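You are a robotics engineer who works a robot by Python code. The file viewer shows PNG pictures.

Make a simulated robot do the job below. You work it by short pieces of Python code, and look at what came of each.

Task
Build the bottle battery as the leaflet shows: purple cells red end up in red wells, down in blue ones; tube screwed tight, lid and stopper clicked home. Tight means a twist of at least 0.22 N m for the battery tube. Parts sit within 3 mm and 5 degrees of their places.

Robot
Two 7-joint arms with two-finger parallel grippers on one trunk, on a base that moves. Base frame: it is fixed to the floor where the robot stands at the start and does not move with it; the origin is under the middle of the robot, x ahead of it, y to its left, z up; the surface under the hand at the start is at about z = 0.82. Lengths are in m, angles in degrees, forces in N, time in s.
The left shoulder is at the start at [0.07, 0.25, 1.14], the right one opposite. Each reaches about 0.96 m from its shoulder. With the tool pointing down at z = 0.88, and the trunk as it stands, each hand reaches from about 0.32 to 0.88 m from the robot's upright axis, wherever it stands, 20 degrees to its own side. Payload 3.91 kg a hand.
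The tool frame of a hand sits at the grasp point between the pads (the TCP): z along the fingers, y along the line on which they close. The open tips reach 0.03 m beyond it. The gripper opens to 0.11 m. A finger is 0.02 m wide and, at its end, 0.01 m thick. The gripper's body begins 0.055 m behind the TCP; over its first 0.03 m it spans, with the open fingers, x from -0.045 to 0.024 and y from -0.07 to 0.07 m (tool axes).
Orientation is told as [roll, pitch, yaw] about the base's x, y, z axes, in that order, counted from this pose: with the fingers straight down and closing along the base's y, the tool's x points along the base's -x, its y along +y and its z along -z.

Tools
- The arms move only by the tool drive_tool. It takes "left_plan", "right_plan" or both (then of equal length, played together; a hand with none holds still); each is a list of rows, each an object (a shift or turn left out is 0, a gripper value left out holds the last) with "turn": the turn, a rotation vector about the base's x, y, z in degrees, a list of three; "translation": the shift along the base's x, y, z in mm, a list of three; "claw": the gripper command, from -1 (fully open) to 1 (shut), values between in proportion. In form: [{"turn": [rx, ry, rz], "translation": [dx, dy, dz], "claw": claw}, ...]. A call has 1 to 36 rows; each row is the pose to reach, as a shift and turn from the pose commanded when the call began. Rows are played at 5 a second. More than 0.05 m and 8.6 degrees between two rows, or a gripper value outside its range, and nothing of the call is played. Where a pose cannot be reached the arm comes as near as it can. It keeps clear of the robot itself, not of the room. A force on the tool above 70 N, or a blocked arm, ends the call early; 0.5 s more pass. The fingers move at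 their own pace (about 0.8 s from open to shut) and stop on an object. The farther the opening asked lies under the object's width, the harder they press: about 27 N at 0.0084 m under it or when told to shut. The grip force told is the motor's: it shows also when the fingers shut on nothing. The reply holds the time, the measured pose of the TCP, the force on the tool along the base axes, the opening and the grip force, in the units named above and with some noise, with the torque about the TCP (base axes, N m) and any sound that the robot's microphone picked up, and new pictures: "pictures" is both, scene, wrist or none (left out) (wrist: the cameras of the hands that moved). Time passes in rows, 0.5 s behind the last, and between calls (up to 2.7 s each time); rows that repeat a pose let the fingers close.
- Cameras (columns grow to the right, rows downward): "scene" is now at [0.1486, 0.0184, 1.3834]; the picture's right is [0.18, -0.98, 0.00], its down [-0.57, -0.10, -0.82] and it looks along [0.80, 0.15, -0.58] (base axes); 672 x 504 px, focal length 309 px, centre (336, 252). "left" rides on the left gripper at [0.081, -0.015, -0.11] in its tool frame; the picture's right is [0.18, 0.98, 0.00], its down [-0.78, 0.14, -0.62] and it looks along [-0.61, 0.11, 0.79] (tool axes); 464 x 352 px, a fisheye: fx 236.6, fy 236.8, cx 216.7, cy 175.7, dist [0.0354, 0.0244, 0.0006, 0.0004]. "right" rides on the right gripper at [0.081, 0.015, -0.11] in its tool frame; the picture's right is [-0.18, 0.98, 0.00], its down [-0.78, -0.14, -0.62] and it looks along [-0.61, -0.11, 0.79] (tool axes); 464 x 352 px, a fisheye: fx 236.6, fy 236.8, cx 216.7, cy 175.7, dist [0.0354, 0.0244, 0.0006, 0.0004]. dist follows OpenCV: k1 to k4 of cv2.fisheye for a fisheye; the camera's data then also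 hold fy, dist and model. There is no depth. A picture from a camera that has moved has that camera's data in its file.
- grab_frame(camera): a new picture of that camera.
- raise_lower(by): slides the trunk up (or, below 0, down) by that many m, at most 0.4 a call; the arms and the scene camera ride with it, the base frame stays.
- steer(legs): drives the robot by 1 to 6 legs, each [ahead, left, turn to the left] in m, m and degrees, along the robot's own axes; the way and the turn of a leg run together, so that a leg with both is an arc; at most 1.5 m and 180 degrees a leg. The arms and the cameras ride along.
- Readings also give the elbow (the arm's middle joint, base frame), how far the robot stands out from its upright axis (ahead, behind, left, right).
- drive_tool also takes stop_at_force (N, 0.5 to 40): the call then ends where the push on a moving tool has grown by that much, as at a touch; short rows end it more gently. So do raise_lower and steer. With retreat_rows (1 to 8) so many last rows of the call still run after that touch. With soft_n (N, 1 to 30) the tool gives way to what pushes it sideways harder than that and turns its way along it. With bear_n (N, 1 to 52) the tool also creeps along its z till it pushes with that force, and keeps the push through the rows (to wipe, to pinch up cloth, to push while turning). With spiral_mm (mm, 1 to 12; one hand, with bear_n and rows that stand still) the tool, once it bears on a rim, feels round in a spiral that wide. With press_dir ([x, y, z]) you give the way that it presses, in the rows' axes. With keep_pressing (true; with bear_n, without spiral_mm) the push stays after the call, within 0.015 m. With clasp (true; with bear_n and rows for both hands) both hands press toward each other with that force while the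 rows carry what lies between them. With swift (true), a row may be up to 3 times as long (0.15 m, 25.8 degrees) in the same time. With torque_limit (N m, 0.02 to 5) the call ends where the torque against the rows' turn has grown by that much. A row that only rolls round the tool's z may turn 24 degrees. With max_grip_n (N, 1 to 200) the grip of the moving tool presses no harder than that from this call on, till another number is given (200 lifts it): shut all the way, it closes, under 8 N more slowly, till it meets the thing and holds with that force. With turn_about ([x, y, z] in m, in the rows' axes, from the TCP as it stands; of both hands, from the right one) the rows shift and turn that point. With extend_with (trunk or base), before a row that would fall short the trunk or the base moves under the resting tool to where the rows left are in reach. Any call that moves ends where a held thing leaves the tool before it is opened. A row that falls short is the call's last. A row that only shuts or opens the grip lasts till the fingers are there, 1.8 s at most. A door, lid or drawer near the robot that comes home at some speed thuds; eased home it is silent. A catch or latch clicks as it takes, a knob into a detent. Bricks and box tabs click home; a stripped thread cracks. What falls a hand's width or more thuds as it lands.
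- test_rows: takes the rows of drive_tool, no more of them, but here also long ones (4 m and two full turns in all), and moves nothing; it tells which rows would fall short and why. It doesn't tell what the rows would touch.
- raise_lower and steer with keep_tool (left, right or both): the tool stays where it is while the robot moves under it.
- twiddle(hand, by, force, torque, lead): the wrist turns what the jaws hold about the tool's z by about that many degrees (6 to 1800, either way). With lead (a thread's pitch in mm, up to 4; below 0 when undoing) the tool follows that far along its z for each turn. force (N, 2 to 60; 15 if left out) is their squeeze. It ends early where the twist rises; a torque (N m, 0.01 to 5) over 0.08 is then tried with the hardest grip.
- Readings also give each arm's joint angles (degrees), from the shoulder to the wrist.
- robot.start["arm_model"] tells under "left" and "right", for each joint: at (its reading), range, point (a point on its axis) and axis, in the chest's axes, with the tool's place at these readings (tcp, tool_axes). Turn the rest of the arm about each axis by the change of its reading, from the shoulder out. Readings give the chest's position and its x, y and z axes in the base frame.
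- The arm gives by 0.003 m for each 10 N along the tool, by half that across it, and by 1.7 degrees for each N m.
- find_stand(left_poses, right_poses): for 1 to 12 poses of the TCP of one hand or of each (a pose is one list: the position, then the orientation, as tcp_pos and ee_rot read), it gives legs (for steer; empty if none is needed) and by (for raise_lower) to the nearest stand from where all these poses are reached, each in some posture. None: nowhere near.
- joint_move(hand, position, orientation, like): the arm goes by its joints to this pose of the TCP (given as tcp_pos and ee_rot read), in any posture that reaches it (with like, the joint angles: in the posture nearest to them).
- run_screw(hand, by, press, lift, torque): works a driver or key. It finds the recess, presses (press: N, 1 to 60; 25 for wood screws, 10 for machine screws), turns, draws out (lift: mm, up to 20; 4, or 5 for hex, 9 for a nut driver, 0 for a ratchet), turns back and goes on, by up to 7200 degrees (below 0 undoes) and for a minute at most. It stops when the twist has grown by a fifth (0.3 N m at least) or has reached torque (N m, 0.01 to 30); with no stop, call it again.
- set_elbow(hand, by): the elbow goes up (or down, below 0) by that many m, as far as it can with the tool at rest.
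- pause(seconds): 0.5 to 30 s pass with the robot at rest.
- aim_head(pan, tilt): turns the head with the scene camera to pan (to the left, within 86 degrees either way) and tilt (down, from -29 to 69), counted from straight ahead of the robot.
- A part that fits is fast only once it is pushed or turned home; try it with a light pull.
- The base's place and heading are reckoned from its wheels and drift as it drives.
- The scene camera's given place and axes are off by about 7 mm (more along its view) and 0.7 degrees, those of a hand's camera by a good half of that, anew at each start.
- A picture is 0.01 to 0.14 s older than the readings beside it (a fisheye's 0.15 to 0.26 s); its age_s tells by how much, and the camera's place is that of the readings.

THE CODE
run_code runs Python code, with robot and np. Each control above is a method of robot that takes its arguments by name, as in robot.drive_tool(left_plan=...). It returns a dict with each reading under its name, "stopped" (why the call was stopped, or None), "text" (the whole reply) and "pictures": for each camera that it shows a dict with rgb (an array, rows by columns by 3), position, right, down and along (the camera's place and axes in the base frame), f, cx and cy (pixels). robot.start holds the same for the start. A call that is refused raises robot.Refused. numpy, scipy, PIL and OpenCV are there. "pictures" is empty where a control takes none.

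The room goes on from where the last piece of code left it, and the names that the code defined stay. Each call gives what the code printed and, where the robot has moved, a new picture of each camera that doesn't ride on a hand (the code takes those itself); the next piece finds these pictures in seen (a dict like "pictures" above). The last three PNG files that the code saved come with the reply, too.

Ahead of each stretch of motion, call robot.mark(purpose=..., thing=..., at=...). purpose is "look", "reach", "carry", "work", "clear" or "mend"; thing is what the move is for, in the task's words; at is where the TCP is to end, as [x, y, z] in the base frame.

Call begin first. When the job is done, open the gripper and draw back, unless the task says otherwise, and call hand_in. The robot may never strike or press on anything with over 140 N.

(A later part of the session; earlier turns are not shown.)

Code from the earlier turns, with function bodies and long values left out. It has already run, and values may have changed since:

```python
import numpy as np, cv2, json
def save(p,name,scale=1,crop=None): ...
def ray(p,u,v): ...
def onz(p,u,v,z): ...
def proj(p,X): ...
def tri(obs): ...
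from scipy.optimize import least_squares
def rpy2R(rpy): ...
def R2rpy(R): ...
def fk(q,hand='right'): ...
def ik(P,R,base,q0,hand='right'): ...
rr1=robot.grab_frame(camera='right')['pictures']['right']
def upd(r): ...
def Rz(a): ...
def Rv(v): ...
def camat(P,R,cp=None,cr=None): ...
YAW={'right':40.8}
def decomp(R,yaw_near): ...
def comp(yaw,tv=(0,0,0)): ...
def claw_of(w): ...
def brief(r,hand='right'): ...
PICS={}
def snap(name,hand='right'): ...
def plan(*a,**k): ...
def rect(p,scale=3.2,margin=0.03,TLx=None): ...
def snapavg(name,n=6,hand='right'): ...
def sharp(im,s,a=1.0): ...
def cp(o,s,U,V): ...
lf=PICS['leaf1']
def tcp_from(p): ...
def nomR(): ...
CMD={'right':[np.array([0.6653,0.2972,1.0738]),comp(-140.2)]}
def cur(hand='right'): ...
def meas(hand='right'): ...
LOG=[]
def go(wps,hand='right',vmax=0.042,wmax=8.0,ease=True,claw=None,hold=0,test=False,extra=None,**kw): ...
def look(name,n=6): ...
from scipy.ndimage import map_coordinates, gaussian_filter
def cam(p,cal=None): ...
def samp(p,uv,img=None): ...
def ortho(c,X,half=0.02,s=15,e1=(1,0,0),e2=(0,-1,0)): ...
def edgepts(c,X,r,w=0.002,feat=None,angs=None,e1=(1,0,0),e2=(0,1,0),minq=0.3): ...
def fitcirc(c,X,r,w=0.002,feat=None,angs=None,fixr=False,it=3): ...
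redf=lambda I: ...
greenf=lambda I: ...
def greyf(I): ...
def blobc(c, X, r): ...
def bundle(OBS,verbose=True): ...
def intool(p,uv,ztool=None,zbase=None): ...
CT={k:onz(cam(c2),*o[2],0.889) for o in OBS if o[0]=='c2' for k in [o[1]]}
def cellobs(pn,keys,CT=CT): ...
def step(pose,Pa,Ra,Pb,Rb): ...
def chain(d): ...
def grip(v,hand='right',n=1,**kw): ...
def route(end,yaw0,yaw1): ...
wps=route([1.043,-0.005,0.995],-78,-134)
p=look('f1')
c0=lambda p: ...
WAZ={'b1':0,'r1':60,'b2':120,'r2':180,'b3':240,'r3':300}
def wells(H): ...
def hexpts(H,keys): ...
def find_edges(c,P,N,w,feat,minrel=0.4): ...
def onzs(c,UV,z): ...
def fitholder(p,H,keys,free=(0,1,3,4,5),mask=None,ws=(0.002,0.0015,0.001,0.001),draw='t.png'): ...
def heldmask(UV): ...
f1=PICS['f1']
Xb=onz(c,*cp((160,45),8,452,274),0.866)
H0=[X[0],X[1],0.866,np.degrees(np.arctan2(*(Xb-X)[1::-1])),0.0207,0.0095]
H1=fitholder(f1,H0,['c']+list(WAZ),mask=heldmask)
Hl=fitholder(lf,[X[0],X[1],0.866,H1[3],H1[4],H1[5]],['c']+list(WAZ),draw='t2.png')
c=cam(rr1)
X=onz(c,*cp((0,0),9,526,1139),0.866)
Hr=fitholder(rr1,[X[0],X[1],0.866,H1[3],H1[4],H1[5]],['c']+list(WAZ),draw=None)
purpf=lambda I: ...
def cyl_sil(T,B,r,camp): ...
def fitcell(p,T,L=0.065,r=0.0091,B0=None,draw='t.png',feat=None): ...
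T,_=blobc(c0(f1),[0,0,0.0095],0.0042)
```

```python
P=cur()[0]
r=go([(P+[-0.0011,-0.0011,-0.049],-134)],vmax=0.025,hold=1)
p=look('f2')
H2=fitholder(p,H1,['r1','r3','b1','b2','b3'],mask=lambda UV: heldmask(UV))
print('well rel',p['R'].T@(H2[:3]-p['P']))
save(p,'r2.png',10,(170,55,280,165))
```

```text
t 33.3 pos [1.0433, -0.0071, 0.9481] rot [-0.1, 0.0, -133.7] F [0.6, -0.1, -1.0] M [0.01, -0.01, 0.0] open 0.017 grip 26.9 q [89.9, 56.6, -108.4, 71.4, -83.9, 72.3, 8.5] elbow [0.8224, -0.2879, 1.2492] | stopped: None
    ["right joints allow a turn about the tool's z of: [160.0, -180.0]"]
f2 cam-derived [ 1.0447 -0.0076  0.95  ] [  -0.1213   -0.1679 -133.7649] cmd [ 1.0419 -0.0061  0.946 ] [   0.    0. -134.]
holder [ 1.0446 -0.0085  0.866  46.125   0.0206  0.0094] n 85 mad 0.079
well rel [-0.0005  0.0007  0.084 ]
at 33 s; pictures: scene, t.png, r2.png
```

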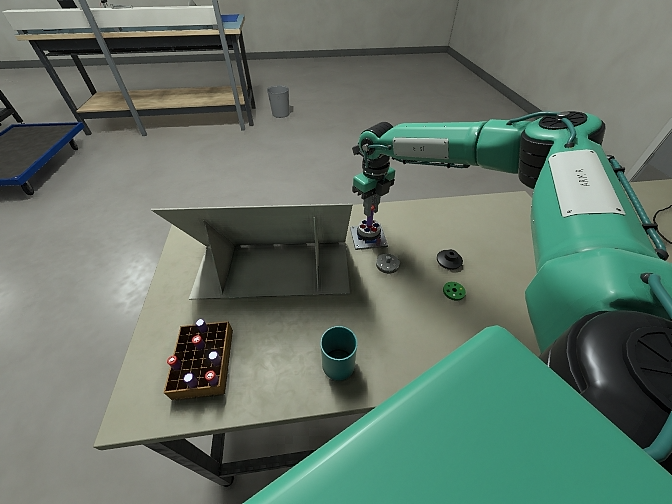

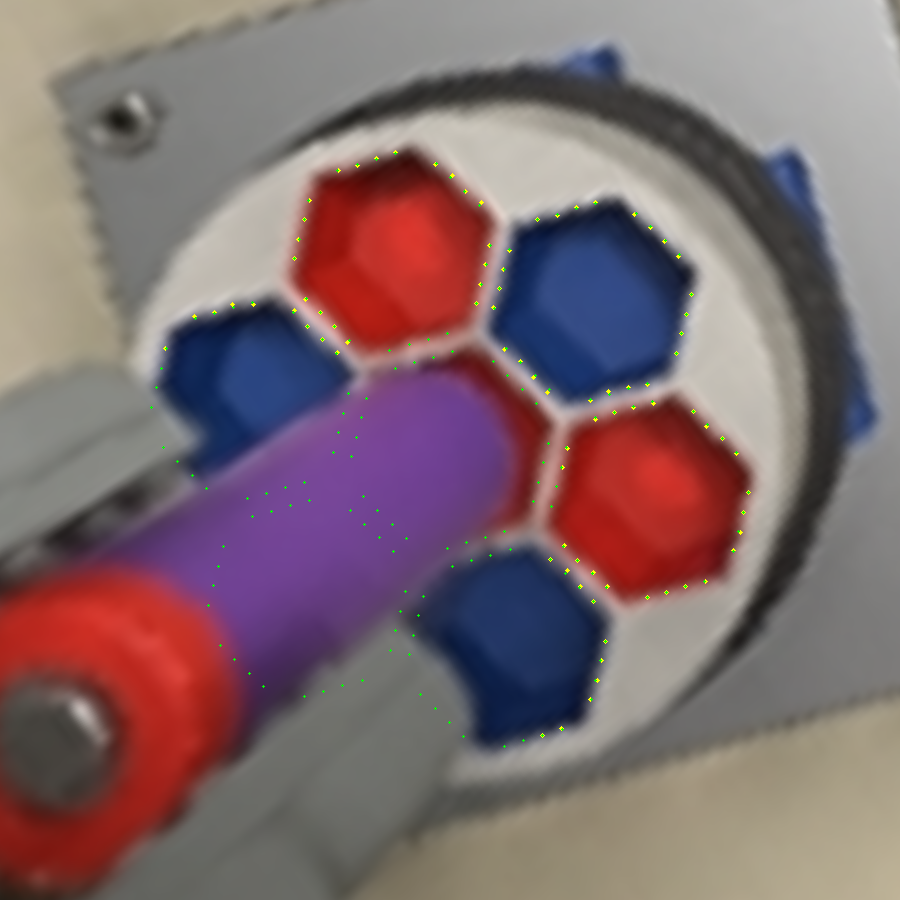

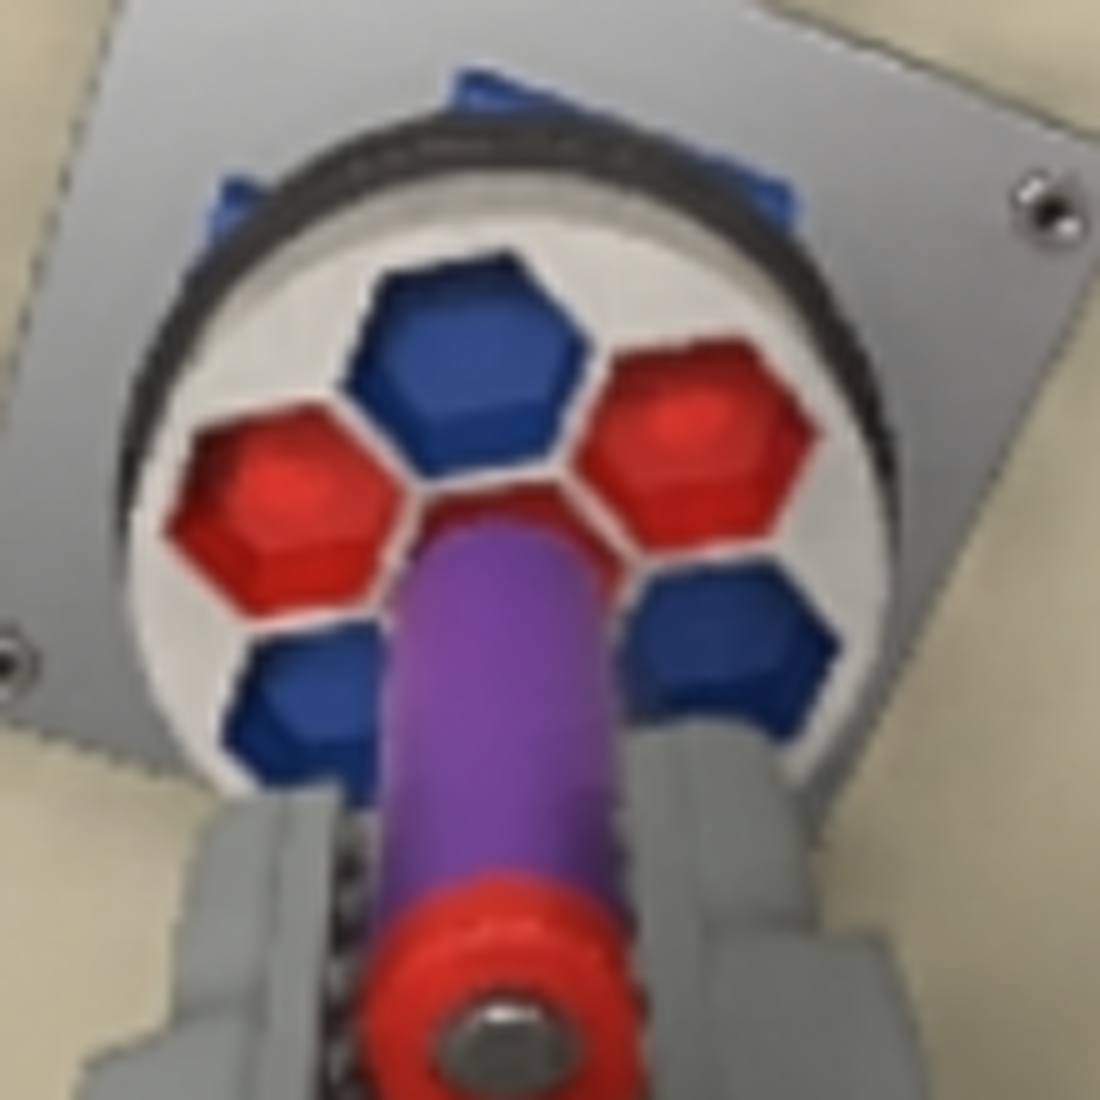

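```python
print(H1[4],H2[4],Hl[4])
P=cur()[0]+[0.0003,-0.0004,0]
r=go([(P+[0,0,-0.003],-134),(P+[0,0,-0.030],-134)],vmax=0.004,ease=False,stop_at_force=3)
p=look('f3'); save(p,'r2.png',10,(165,65,285,185))
H3=fitholder(p,H2,['r1','r3','b1'],mask=heldmask,draw=None); print(H3[4],'well rel',p['R'].T@(H3[:3]-p['P']))
```

```text
0.020544015721400022 0.020607207443284287 0.020562425645222922
t 35.3 pos [1.0453, -0.0068, 0.9245] rot [0.0, -0.2, -133.6] F [1.0, -1.4, 0.9] M [-0.11, -0.02, -0.01] open 0.017 grip 27.0 q [87.6, 55.6, -108.4, 70.0, -84.2, 70.4, 8.2] elbow [0.8196, -0.2775, 1.2401] | stopped: stopped in row 7 (right hand): the force on the tool changed by as much as was asked; the commanded pose now lies on the row's line, as far along as the tool got
    ["right joints allow a turn about the tool's z of: [160.0, -180.0]", "stopped in row 7 (right hand): the force on the tool changed by as much as was asked; the commanded pose now lies on the row's line, as far along as the tool got"]
f3 cam-derived [ 1.0426 -0.007   0.9259] [   0.0299   -0.1967 -133.7576] cmd [ 1.0453 -0.0068  0.9245] [   0.    -0.2 -133.6]
holder [ 1.0422 -0.0077  0.866  46.0393  0.0205  0.0094] n 54 mad 0.066
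0.020519231965586703 well rel [-0.0006  0.0001  0.0599]
at 35 s; pictures: scene, r2.png
```

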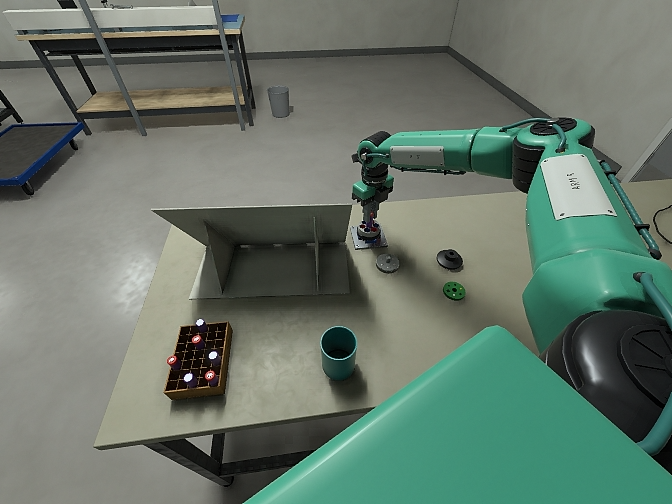

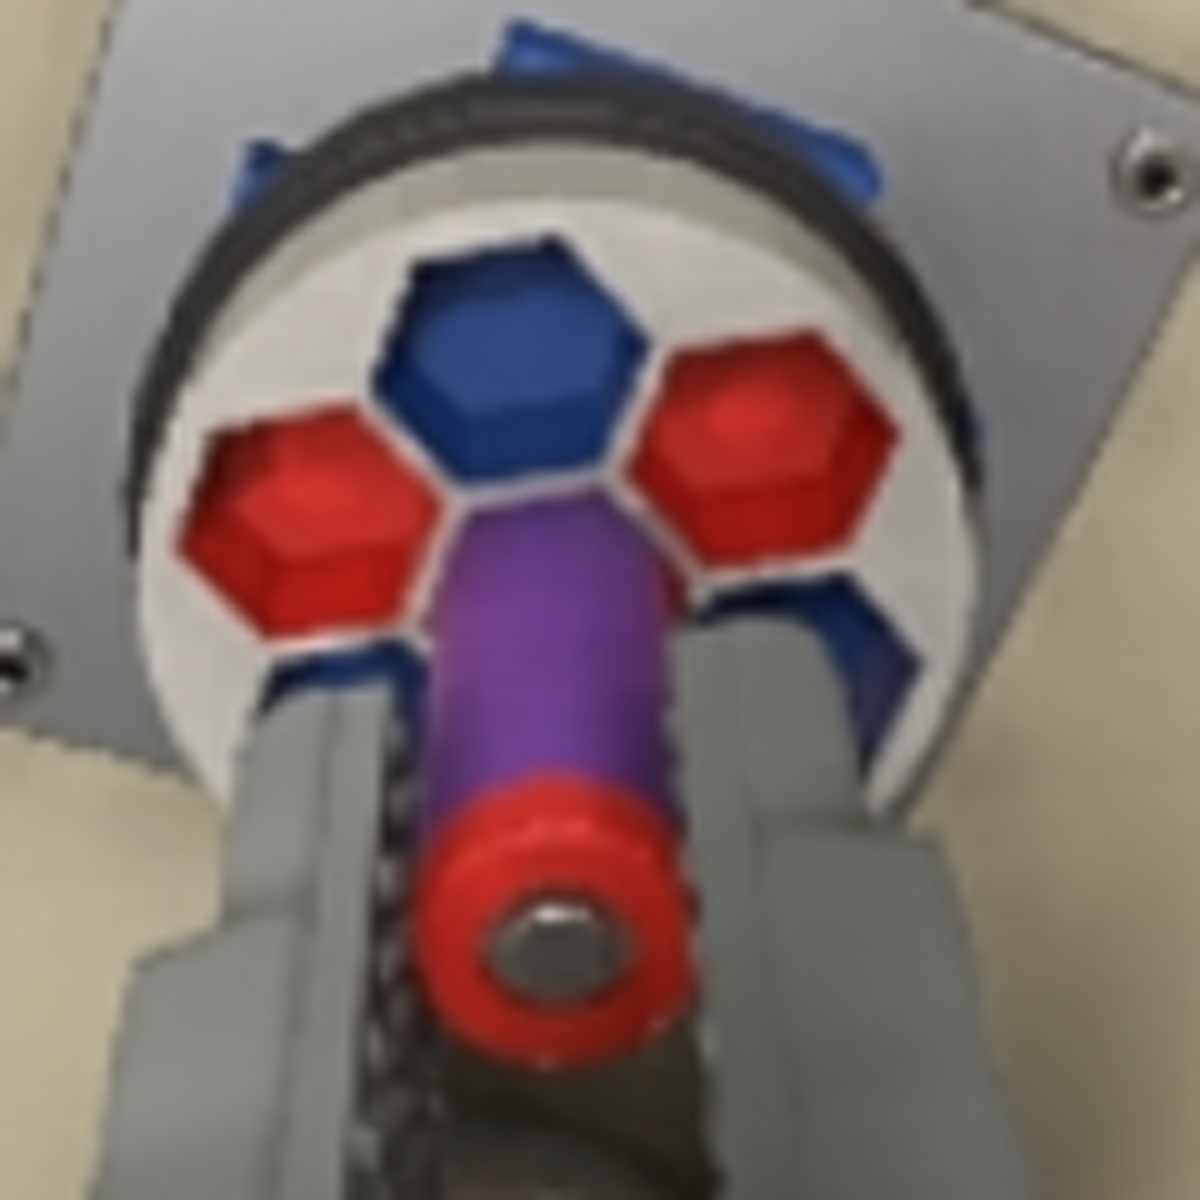

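```python
def go(wps,hand='right',vmax=0.042,wmax=8.0,ease=True,claw=None,hold=0,test=False,extra=None,pre=None,**kw):
    rows,G=plan(wps,hand,vmax,wmax,ease,claw,hold); P0=cur(hand)[0]
    if extra: rows+=[dict(rows[-1],**e) for e in extra]
    if pre: rows=list(pre)+rows
    if test:
        print(len(rows),robot.test_rows(**{hand+'_plan':rows})['text']); return G
    r=upd(robot.drive_tool(**{hand+'_plan':rows},**kw))
    if r['stopped'] is None and not kw.get('bear_n') and not kw.get('soft_n'):
        CMD[hand]=[G[-1][:3].copy(),comp(G[-1][3],G[-1][4:])]; YAW[hand]=G[-1][3]
    elif r['stopped'] and "row's line" in r['stopped']:
        Pm=(meas(hand)[0]+tcp_from(robot.grab_frame(camera=hand)['pictures'][hand])[0])/2
        GG=np.vstack([np.r_[P0,G[0][3:]],G]); u=np.linspace(0,len(GG)-1,1000); F=np.stack([np.interp(u,np.arange(len(GG)),GG[:,i]) for i in range(7)],1)
        g=F[np.linalg.norm(F[:,:3]-Pm,axis=1).argmin()]; CMD[hand]=[g[:3].copy(),comp(g[3],g[4:])]; YAW[hand]=g[3]
    else:
        CMD[hand]=list(meas(hand)); YAW[hand]=decomp(CMD[hand][1],(G[-1][3]+YAW[hand])/2)[0]
    LOG.append((CMD[hand][0].copy(),meas(hand)[0]))
    brief(r,hand); return r
CMD['right']=[np.array([1.0437,-0.0072,0.9252]),rpy2R([-0.05,-0.13,-133.75])]
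HC=np.array([1.0435,-0.0076,0.866,46.1,0.02055,0.0094])
CT={k:v+[-0.001,-0.0015,0] for k,v in CT.items()}; CT.pop('R1')
def back(cell,yaw0,yaw1,up=0.05):
    y=lambda f: yaw0+(yaw1-yaw0)*f; P=cur()[0]; X=CT[cell]
    return [(P+[0,0,up],yaw0),([1.0,-0.03,1.035],y(0.12)),([0.87,-0.05,1.06],y(0.35)),([0.76,0.04,1.06],y(0.58)),([X[0]+0.02,X[1]-0.035,1.0],y(0.95)),([X[0],X[1],0.942],yaw1)]
wps=back('R2',-134,-78)
go(wps,test=True)
robot.mark(purpose='clear',thing='purple cell, red end up',at=[1.044,-0.007,0.975])
grip(claw_of(0.034))
robot.mark(purpose='reach',thing='purple cell, red end up',at=[CT['R2'][0],CT['R2'][1],0.898])
r=go(wps,hold=1)
p=look('c3'); o=cellobs('c3',CT.keys(),CT); print(intool(p,o['R2'],zbase=0.889)); save(p,'r.png',2)
```

```text
21 every row is in reach
t 36.1 pos [1.0441, -0.0059, 0.9254] rot [0.0, -0.2, -133.6] F [1.2, 0.3, 0.2] M [-0.02, -0.01, 0.01] open 0.0341 grip 0.0 q [87.5, 55.5, -108.4, 69.9, -84.1, 70.4, 8.2] elbow [0.8207, -0.2803, 1.2417] | stopped: None
    ["right joints allow a turn about the tool's z of: [160.0, -180.0]"]
t 41.2 pos [0.6084, 0.328, 0.9415] rot [0.1, 0.2, -78.1] F [-0.6, 0.1, -0.7] M [0.01, 0.0, 0.03] open 0.0341 grip 0.1 q [87.7, 12.6, -105.6, 92.2, -93.3, 73.8, 19.5] elbow [0.7717, 0.0083, 1.2388] | stopped: None
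    ["right joints allow a turn about the tool's z of: [150.0, -190.0]"]
c3 cam-derived [0.6086 0.3275 0.9423] [  0.0023   0.1603 -78.2089] cmd [0.6077 0.3278 0.942 ] [  0.   0. -78.]
c3 W1 [0.6477 0.3389 0.889 ] [1.14 0.67 0.  ] 7.35
c3 R2 [0.6089 0.3285 0.889 ] [1.16 0.69 0.  ] 4.38
c3 R3 [0.5597 0.3564 0.889 ] [1.69 0.36 0.  ] 4.33
c3 W2 [0.574 0.28  0.889] [-4.91  2.66  0.  ] 5.89
c3 W3 [0.5313 0.3064 0.889 ] [1.82 0.2  0.  ] 7.12
c3 R4 [0.5425 0.2686 0.889 ] [1.7 0.9 0. ] 4.12
[0.0007 0.0004 0.0533]
at 41 s; pictures: scene, r.png
```

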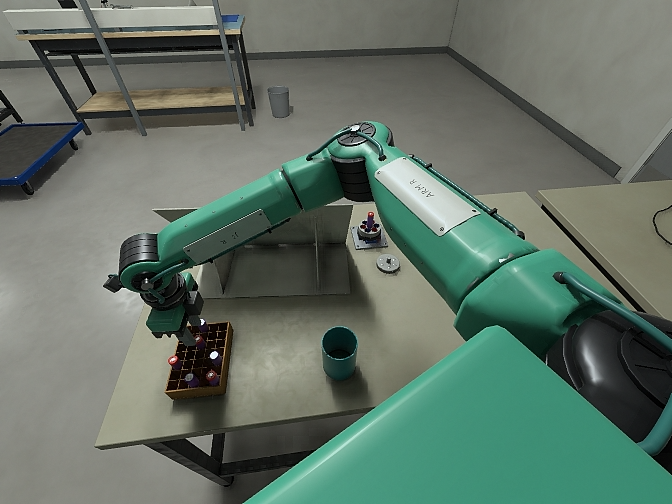

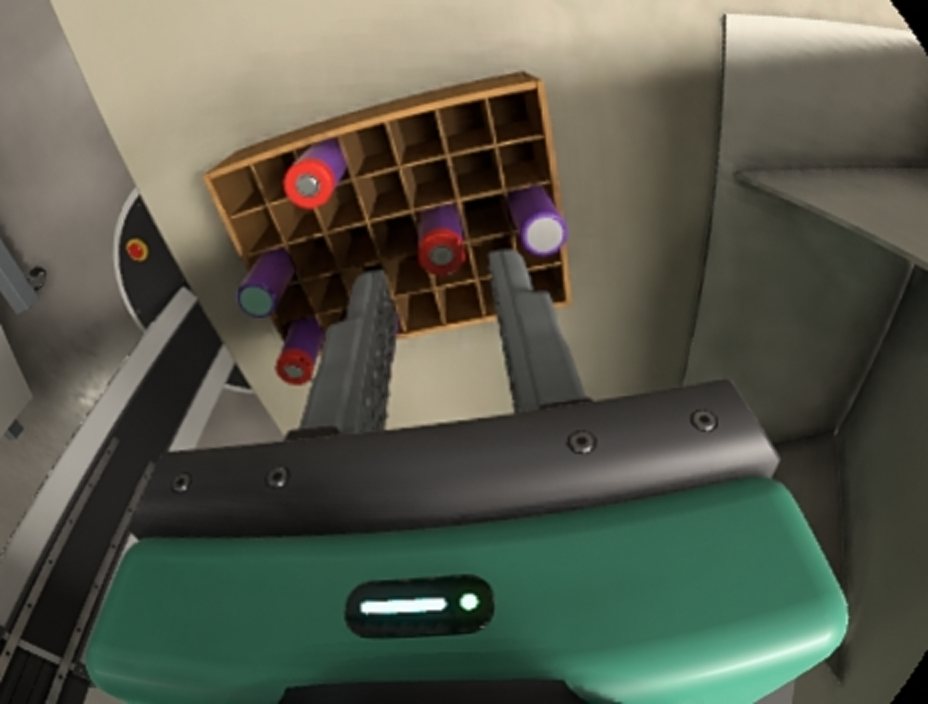

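```python
def tdir(p,d): return cur()[1]@np.array([d[0],d[1],0.])
def pick(cell,rel,ztop,tag,lift=0.05):
    yaw=YAW['right']; P=cur()[0]+tdir(None,[rel[0]-0.0003,rel[1]-0.0005]); dz=rel[2]-ztop
    r=go([(P-[0,0,0.4*dz],yaw),(P-[0,0,dz],yaw)],vmax=0.022,claw=[(0,claw_of(0.029))])
    p=look('g'+tag); rad=0.0042 if cell[0]=='R' else 0.0072
    X,r_=blobc(c0(p),[0,0,ztop],rad); print('in tool',X,r_)
    assert np.abs(X[:2]).max()<0.003
    d=np.array([0,X[1]+0.0001])
    if abs(d[1])>0.0006: r=go([(cur()[0]+tdir(None,d),yaw)],extra=[{'claw':1.0}])
    else: r=grip(1.0)
    assert 0.014<r['right_opening']<0.02
    q=look('gs'+tag,3); T0,_=blobc(c0(q),[0,0,ztop],rad)
    robot.mark(purpose='carry',thing='purple cell, red end '+('up' if cell[0]=='R' else 'down'),at=[float(x) for x in TARGET])
    r=go([(cur()[0]+[0,0,lift],yaw)],vmax=0.02,stop_at_force=5)
    p=look('h'+tag); T,_=blobc(c0(p),[0,0,ztop],rad); print('top before/after lift',T0,T)
    save(p,'r2.png',8,(160,65,290,185))
    return r,T
TARGET=np.r_[wells(HC)['r1'][:2],0.925]
r,T=pick('R2',intool(p,o['R2'],zbase=0.889),0.0095,'3')
```

```text
t 42.5 pos [0.6084, 0.329, 0.8977] rot [0.0, 0.0, -78.1] F [0.2, 0.5, 0.2] M [0.0, 0.0, 0.02] open 0.0289 grip 0.1 q [84.1, 11.5, -107.6, 89.6, -96.2, 71.2, 19.0] elbow [0.769, 0.0131, 1.2095] | stopped: None
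    ["right joints allow a turn about the tool's z of: [150.0, -190.0]"]
g3 cam-derived [0.6074 0.328  0.8976] [  0.0414   0.0278 -78.1545] cmd [0.6075 0.3282 0.8982] [  0.   0. -78.]
in tool [ 0.0013 -0.0001  0.0095] 0.004464035378632795
t 43.0 pos [0.6079, 0.3295, 0.8978] rot [0.0, 0.0, -78.1] F [0.2, -0.1, -0.5] M [-0.01, -0.01, 0.01] open 0.0171 grip 27.1 q [84.1, 11.4, -107.6, 89.4, -96.2, 71.2, 19.0] elbow [0.7652, 0.0147, 1.2105] | stopped: None
    ["right joints allow a turn about the tool's z of: [150.0, -190.0]"]
gs3 cam-derived [0.6075 0.3286 0.8989] [  0.0325  -0.1386 -78.1629] cmd [0.6075 0.3282 0.8982] [  0.   0. -78.]
t 46.1 pos [0.6064, 0.3279, 0.9497] rot [0.0, 0.0, -78.1] F [-0.9, 0.1, 0.0] M [-0.03, 0.0, 0.01] open 0.0171 grip 26.7 q [87.9, 12.6, -104.8, 92.5, -93.0, 74.8, 19.6] elbow [0.7702, 0.0104, 1.2417] | stopped: None
    ["right joints allow a turn about the tool's z of: [150.0, -190.0]"]
h3 cam-derived [0.6058 0.3286 0.9495] [ -0.031   -0.0789 -78.1268] cmd [0.6075 0.3282 0.9482] [  0.   0. -78.]
top before/after lift [0.001  0.0001 0.0095] [0.0007 0.0001 0.0095]
at 46 s; pictures: scene, r2.png
```

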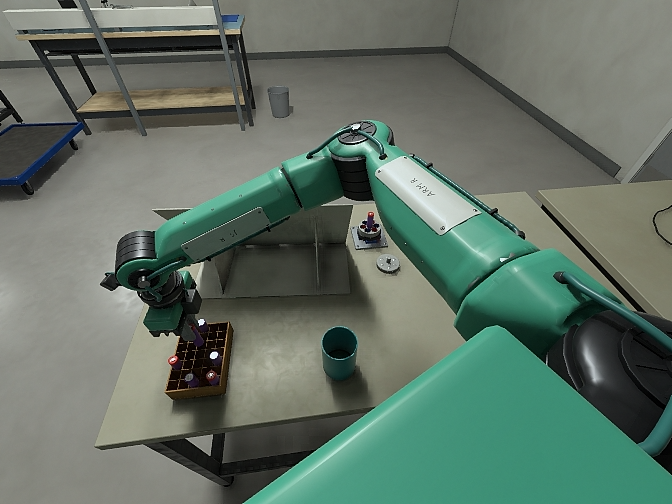

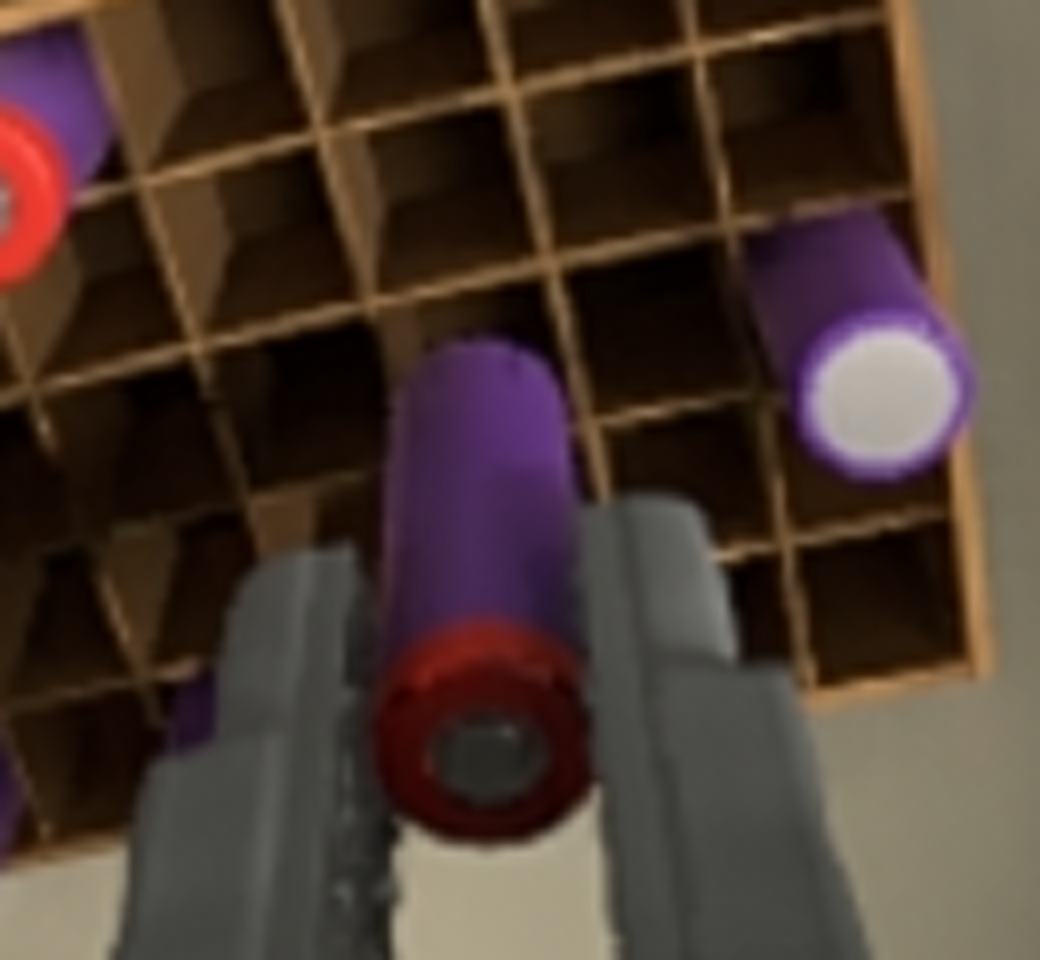

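```python
def route(end,yaw1):
    yaw0=YAW['right']; y=lambda f: yaw0+(yaw1-yaw0)*f; P=cur()[0]
    return [(P+[0.001,-0.002,0.035],yaw0),([P[0]+0.035,P[1]-0.07,1.04],y(0.12)),([0.76,0.04,1.06],y(0.42)),([0.87,-0.05,1.06],y(0.65)),([end[0]-0.035,end[1]-0.015,1.04],y(0.95)),(end,yaw1)]
def measure(name,keys,target,mask=heldmask,H0=None,draw='t.png',free=(0,1,2,3)):
    p=look(name); H=fitholder(p,HC if H0 is None else H0,keys,free=free,mask=mask,ws=(0.003,0.002,0.0015,0.001,0.001),draw=draw)
    rel=p['R'].T@(wells(H)[target]-p['P']); print('well rel',rel); return p,H,rel
r=go(route(np.r_[TARGET[:2],1.002],-74),hold=1)
p,H,rel=measure('f4',['r1','b1','b2','r3','r2'],'r1')
save(p,'r2.png',8,(160,55,290,185))
```

```text
t 51.2 pos [1.0371, 0.0136, 1.0037] rot [-0.1, 0.0, -73.9] F [-0.2, 0.0, -0.8] M [-0.02, 0.0, -0.03] open 0.0171 grip 27.3 q [93.0, 56.1, -104.5, 73.3, -84.8, 78.9, -48.7] elbow [0.8213, -0.285, 1.2647] | stopped: None
    ["right joints allow a turn about the tool's z of: [220.0, -120.0]"]
f4 cam-derived [1.0368 0.0139 1.0028] [ -0.1975  -0.0369 -73.955 ] cmd [1.0378 0.0121 1.002 ] [  0.   0. -74.]
holder [ 1.0421 -0.0076  0.8637 46.3182  0.0205  0.0094] n 77 mad 0.2
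well rel [-0.0015 -0.0005  0.1391]
at 51 s; pictures: scene, t.png, r2.png
```

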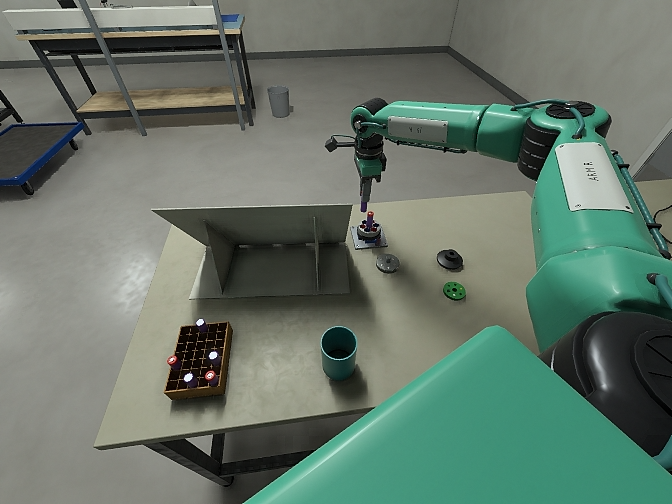

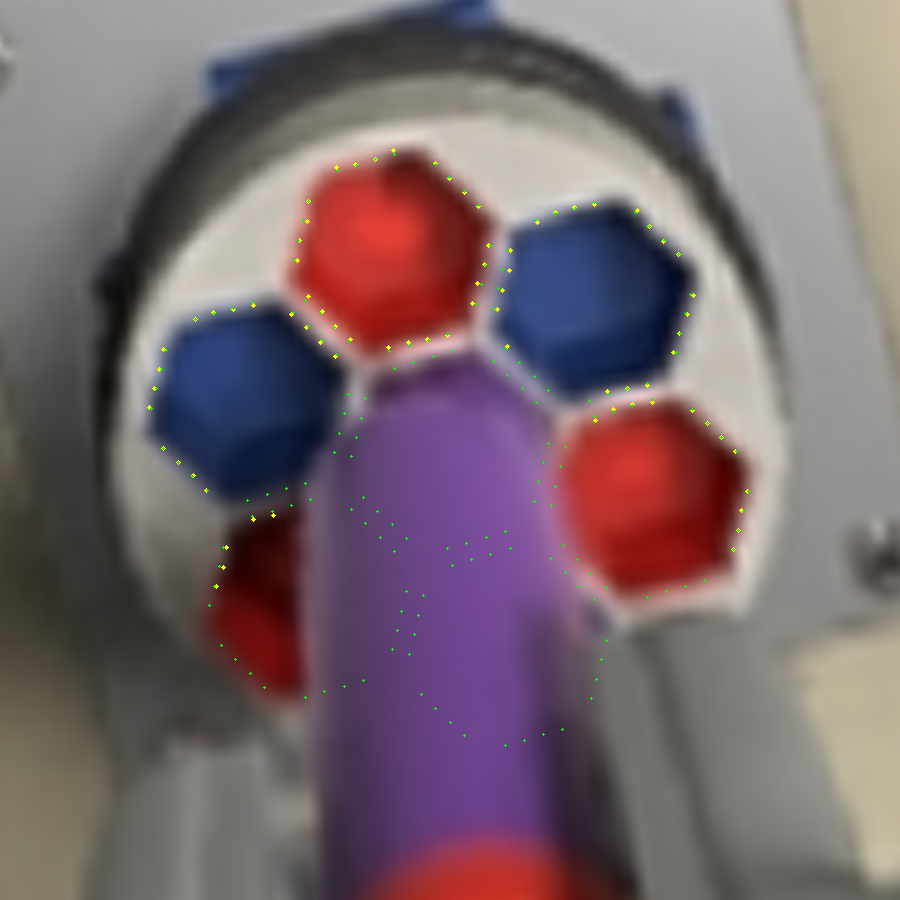

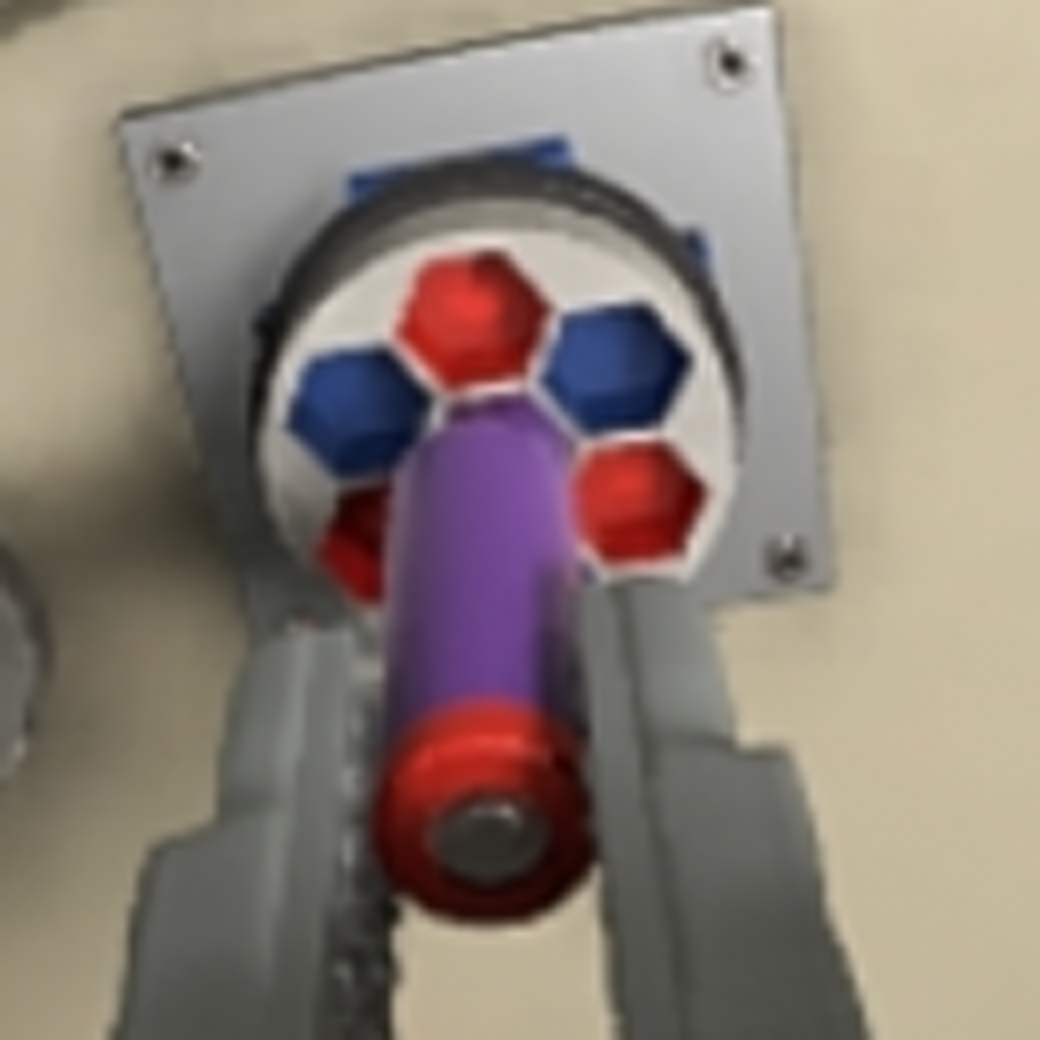

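```python
def measure(name,keys,target,mask=heldmask,H0=None,draw='t.png',relook=True):
    p=look(name) if relook else PICS[name]
    H=fitholder(p,HC if H0 is None else H0,keys,free=(0,1,3,4,5),mask=mask,ws=(0.003,0.002,0.0015,0.001,0.001),draw=draw)
    c=cam(p); X=wells(H)[target]; k=HC[4]/H[4]
    rel0=p['R'].T@(X-p['P']); rel1=p['R'].T@(c['position']+(X-c['position'])*k-p['P'])
    zc=cur()[0][2]-HC[2]; k2=1+(zc-rel0[2])/(c['position'][2]-X[2]); rel2=p['R'].T@(c['position']+(X-c['position'])*k2-p['P'])
    rel=(rel0+rel1+rel2)/3
    print('well rel: by reading',rel0,'by pitch',rel1,'by command',rel2,'->',rel); return p,H,rel
p,H,rel=measure('f4',['r1','b1','b2','r3'],'r1',relook=False,draw=None)
P=cur()[0]+tdir(None,[rel[0]+0.0003,rel[1]-0.0002])
r=go([(P-[0,0,0.01],-74),(P-[0,0,rel[2]-0.080],-74)],vmax=0.02,hold=1)
p,H,rel=measure('f5',['r1','b1','b2'],'r1')
save(p,'r2.png',10,(165,65,285,185))
```

```text
holder [ 1.0419 -0.0067  0.866  46.1574  0.0206  0.0092] n 72 mad 0.104
well rel: by reading [-0.0006 -0.0004  0.1368] by pitch [-0.0005 -0.0004  0.1366] by command [-0.0003 -0.0004  0.136 ] -> [-0.0005 -0.0004  0.1365]
t 52.4 pos [1.036, 0.0118, 0.945] rot [-0.2, 0.0, -73.9] F [0.9, -0.5, -0.6] M [-0.01, 0.04, 0.0] open 0.0171 grip 27.3 q [88.7, 55.0, -106.6, 71.4, -84.9, 73.0, -49.4] elbow [0.8227, -0.2743, 1.2488] | stopped: None
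    ["right joints allow a turn about the tool's z of: [220.0, -120.0]"]
f5 cam-derived [1.0365 0.0103 0.9461] [ -0.1344  -0.0693 -74.0604] cmd [1.0373 0.0118 0.9455] [  0.   0. -74.]
holder [ 1.043  -0.0067  0.866  46.4762  0.0201  0.0093] n 25 mad 0.089
well rel: by reading [0.0021 0.0016 0.0801] by pitch [0.0004 0.0014 0.0842] by command [0.0023 0.0016 0.0795] -> [0.0016 0.0015 0.0813]
at 52 s; pictures: scene, t.png, r2.png
```

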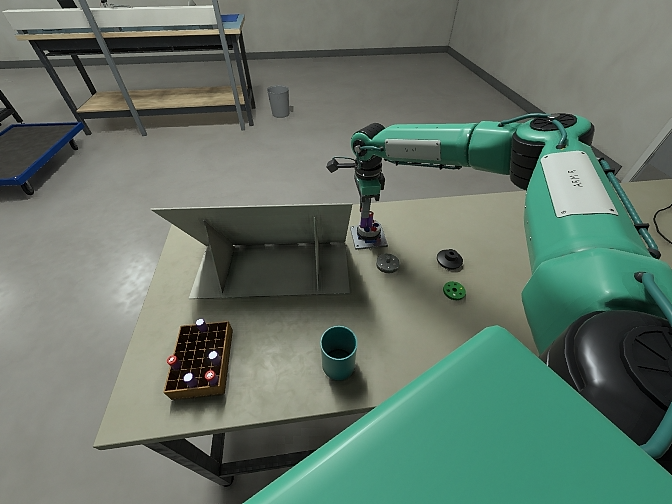

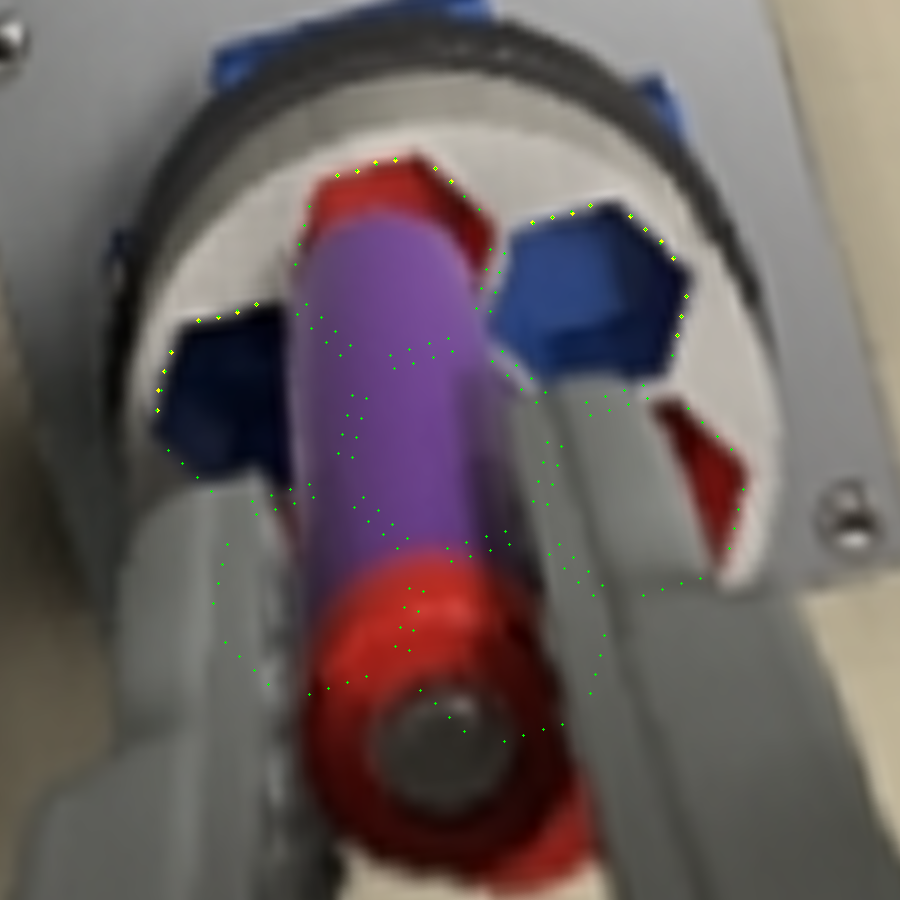

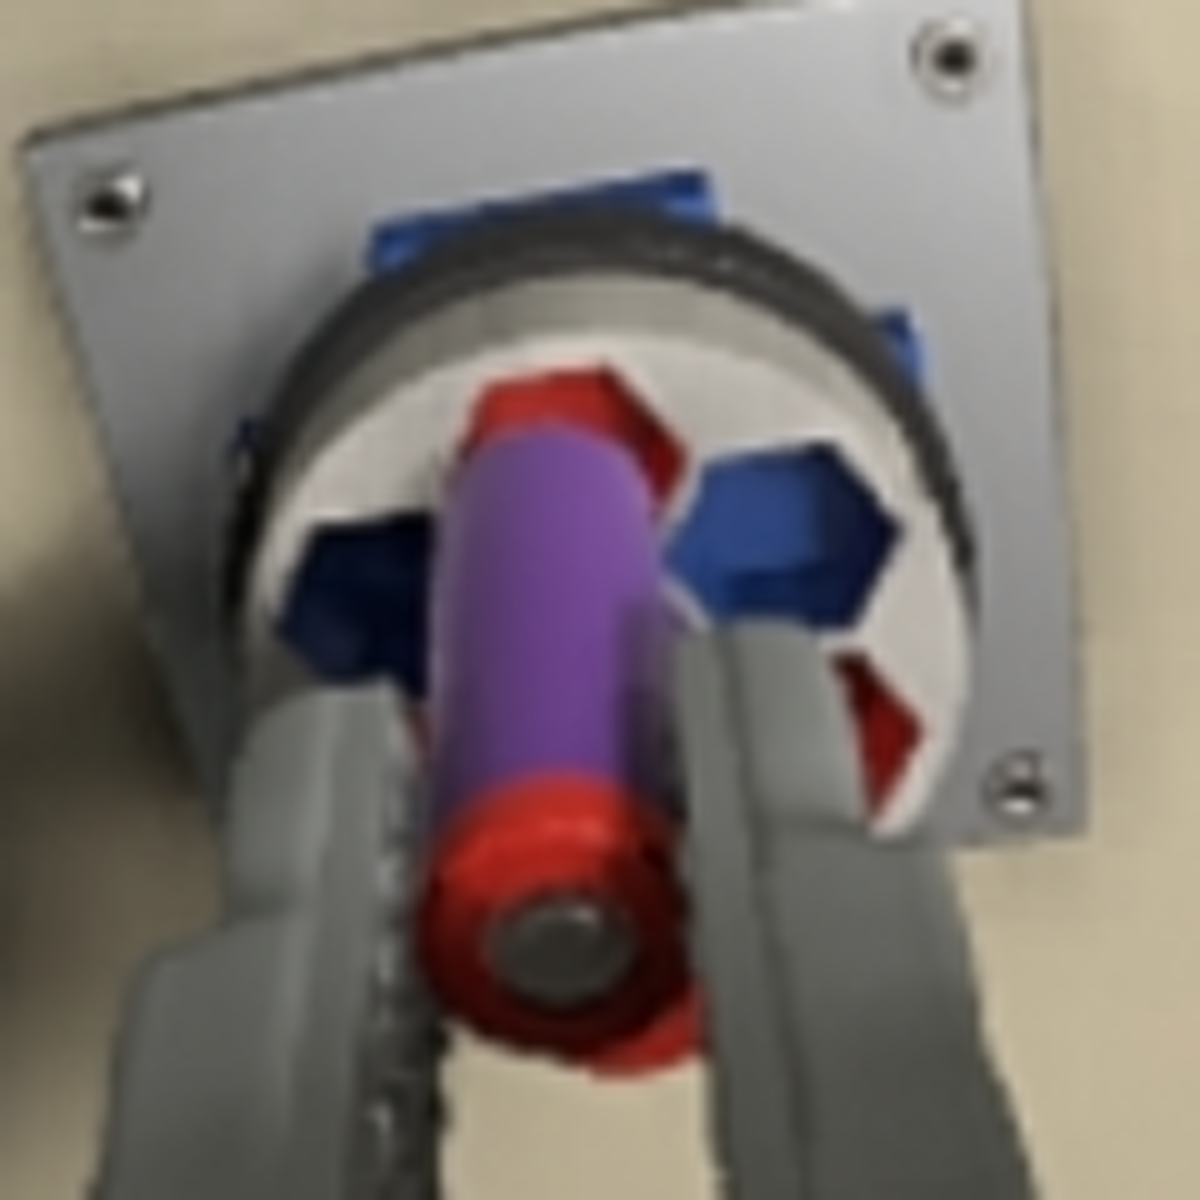

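```python
for k,h in (('f2',H2),('f3',H3)):
    c=cam(PICS[k]); X,r_,sd=fitcirc(c,h[:3],0.0335,0.002,greenf,angs=np.r_[np.arange(-80,-30,4),np.arange(150,175,4)],fixr=False,it=1); print(k,X-h[:3],r_,sd)
    E=edgepts(c,h[:3],0.0335,0.002,greenf,angs=np.arange(-80,175,10)); print(np.round(np.linalg.norm(E-h[:3],axis=1)*1000,1))
def measure(name,keys,target,mask=heldmask,H0=None,draw='t.png',relook=True):
    p=look(name) if relook else PICS[name]
    zs=np.array([p['P'][2],meas()[0][2],cur()[0][2]]); H=np.array(HC if H0 is None else H0,float); H[2]=HC[2]+p['P'][2]-zs.mean()
    H=fitholder(p,H,keys,free=(0,1,3),mask=mask,ws=(0.003,0.002,0.0015,0.001,0.001),draw=draw)
    rel=p['R'].T@(wells(H)[target]-p['P']); print('z',zs,'well rel',rel); return p,H,rel
HC[5]=0.00935
def heldmask(UV): return (UV[:,1]>105)&(UV[:,0]>207)&(UV[:,0]<233)|(UV[:,1]>125)&(UV[:,0]>232)&(UV[:,0]<248+(UV[:,1]-126)*0.28)|(UV[:,1]>132)&(UV[:,0]>186-(UV[:,1]-132)*0.3)&(UV[:,0]<210)
p,H,rel=measure('f5',['r1','b1','b2','r3'],'r1',relook=False,mask=heldmask)
```

```text
f2 [0.0003 0.0003 0.    ] 0.03346873651341671 0.191838446373422
[33.1 33.1 33.4 33.5 33.5 33.5 33.6 34.6 33.2 33.1 33.4 33.2 33.1 33.3 35.2 34.2 33.5 33.4 33.3 33.4 33.2 33.4 33.2]
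f3 [0.0002 0.0001 0.    ] 0.033211416259488785 0.20374648758722236
[33.1 32.9 33.3 33.5 32.7 33.2 33.4 34.8 33.1 33.  33.3 33.2 33.3 33.3 33.3 34.1 33.2 33.5 33.  33.3 33.1 33.2]
holder [ 1.0428 -0.0068  0.8666 46.4101  0.0205  0.0094] n 36 mad 0.217
z [0.9461 0.945  0.9455] well rel [0.0025 0.0014 0.0796]
at 52 s; pictures: t.png
```

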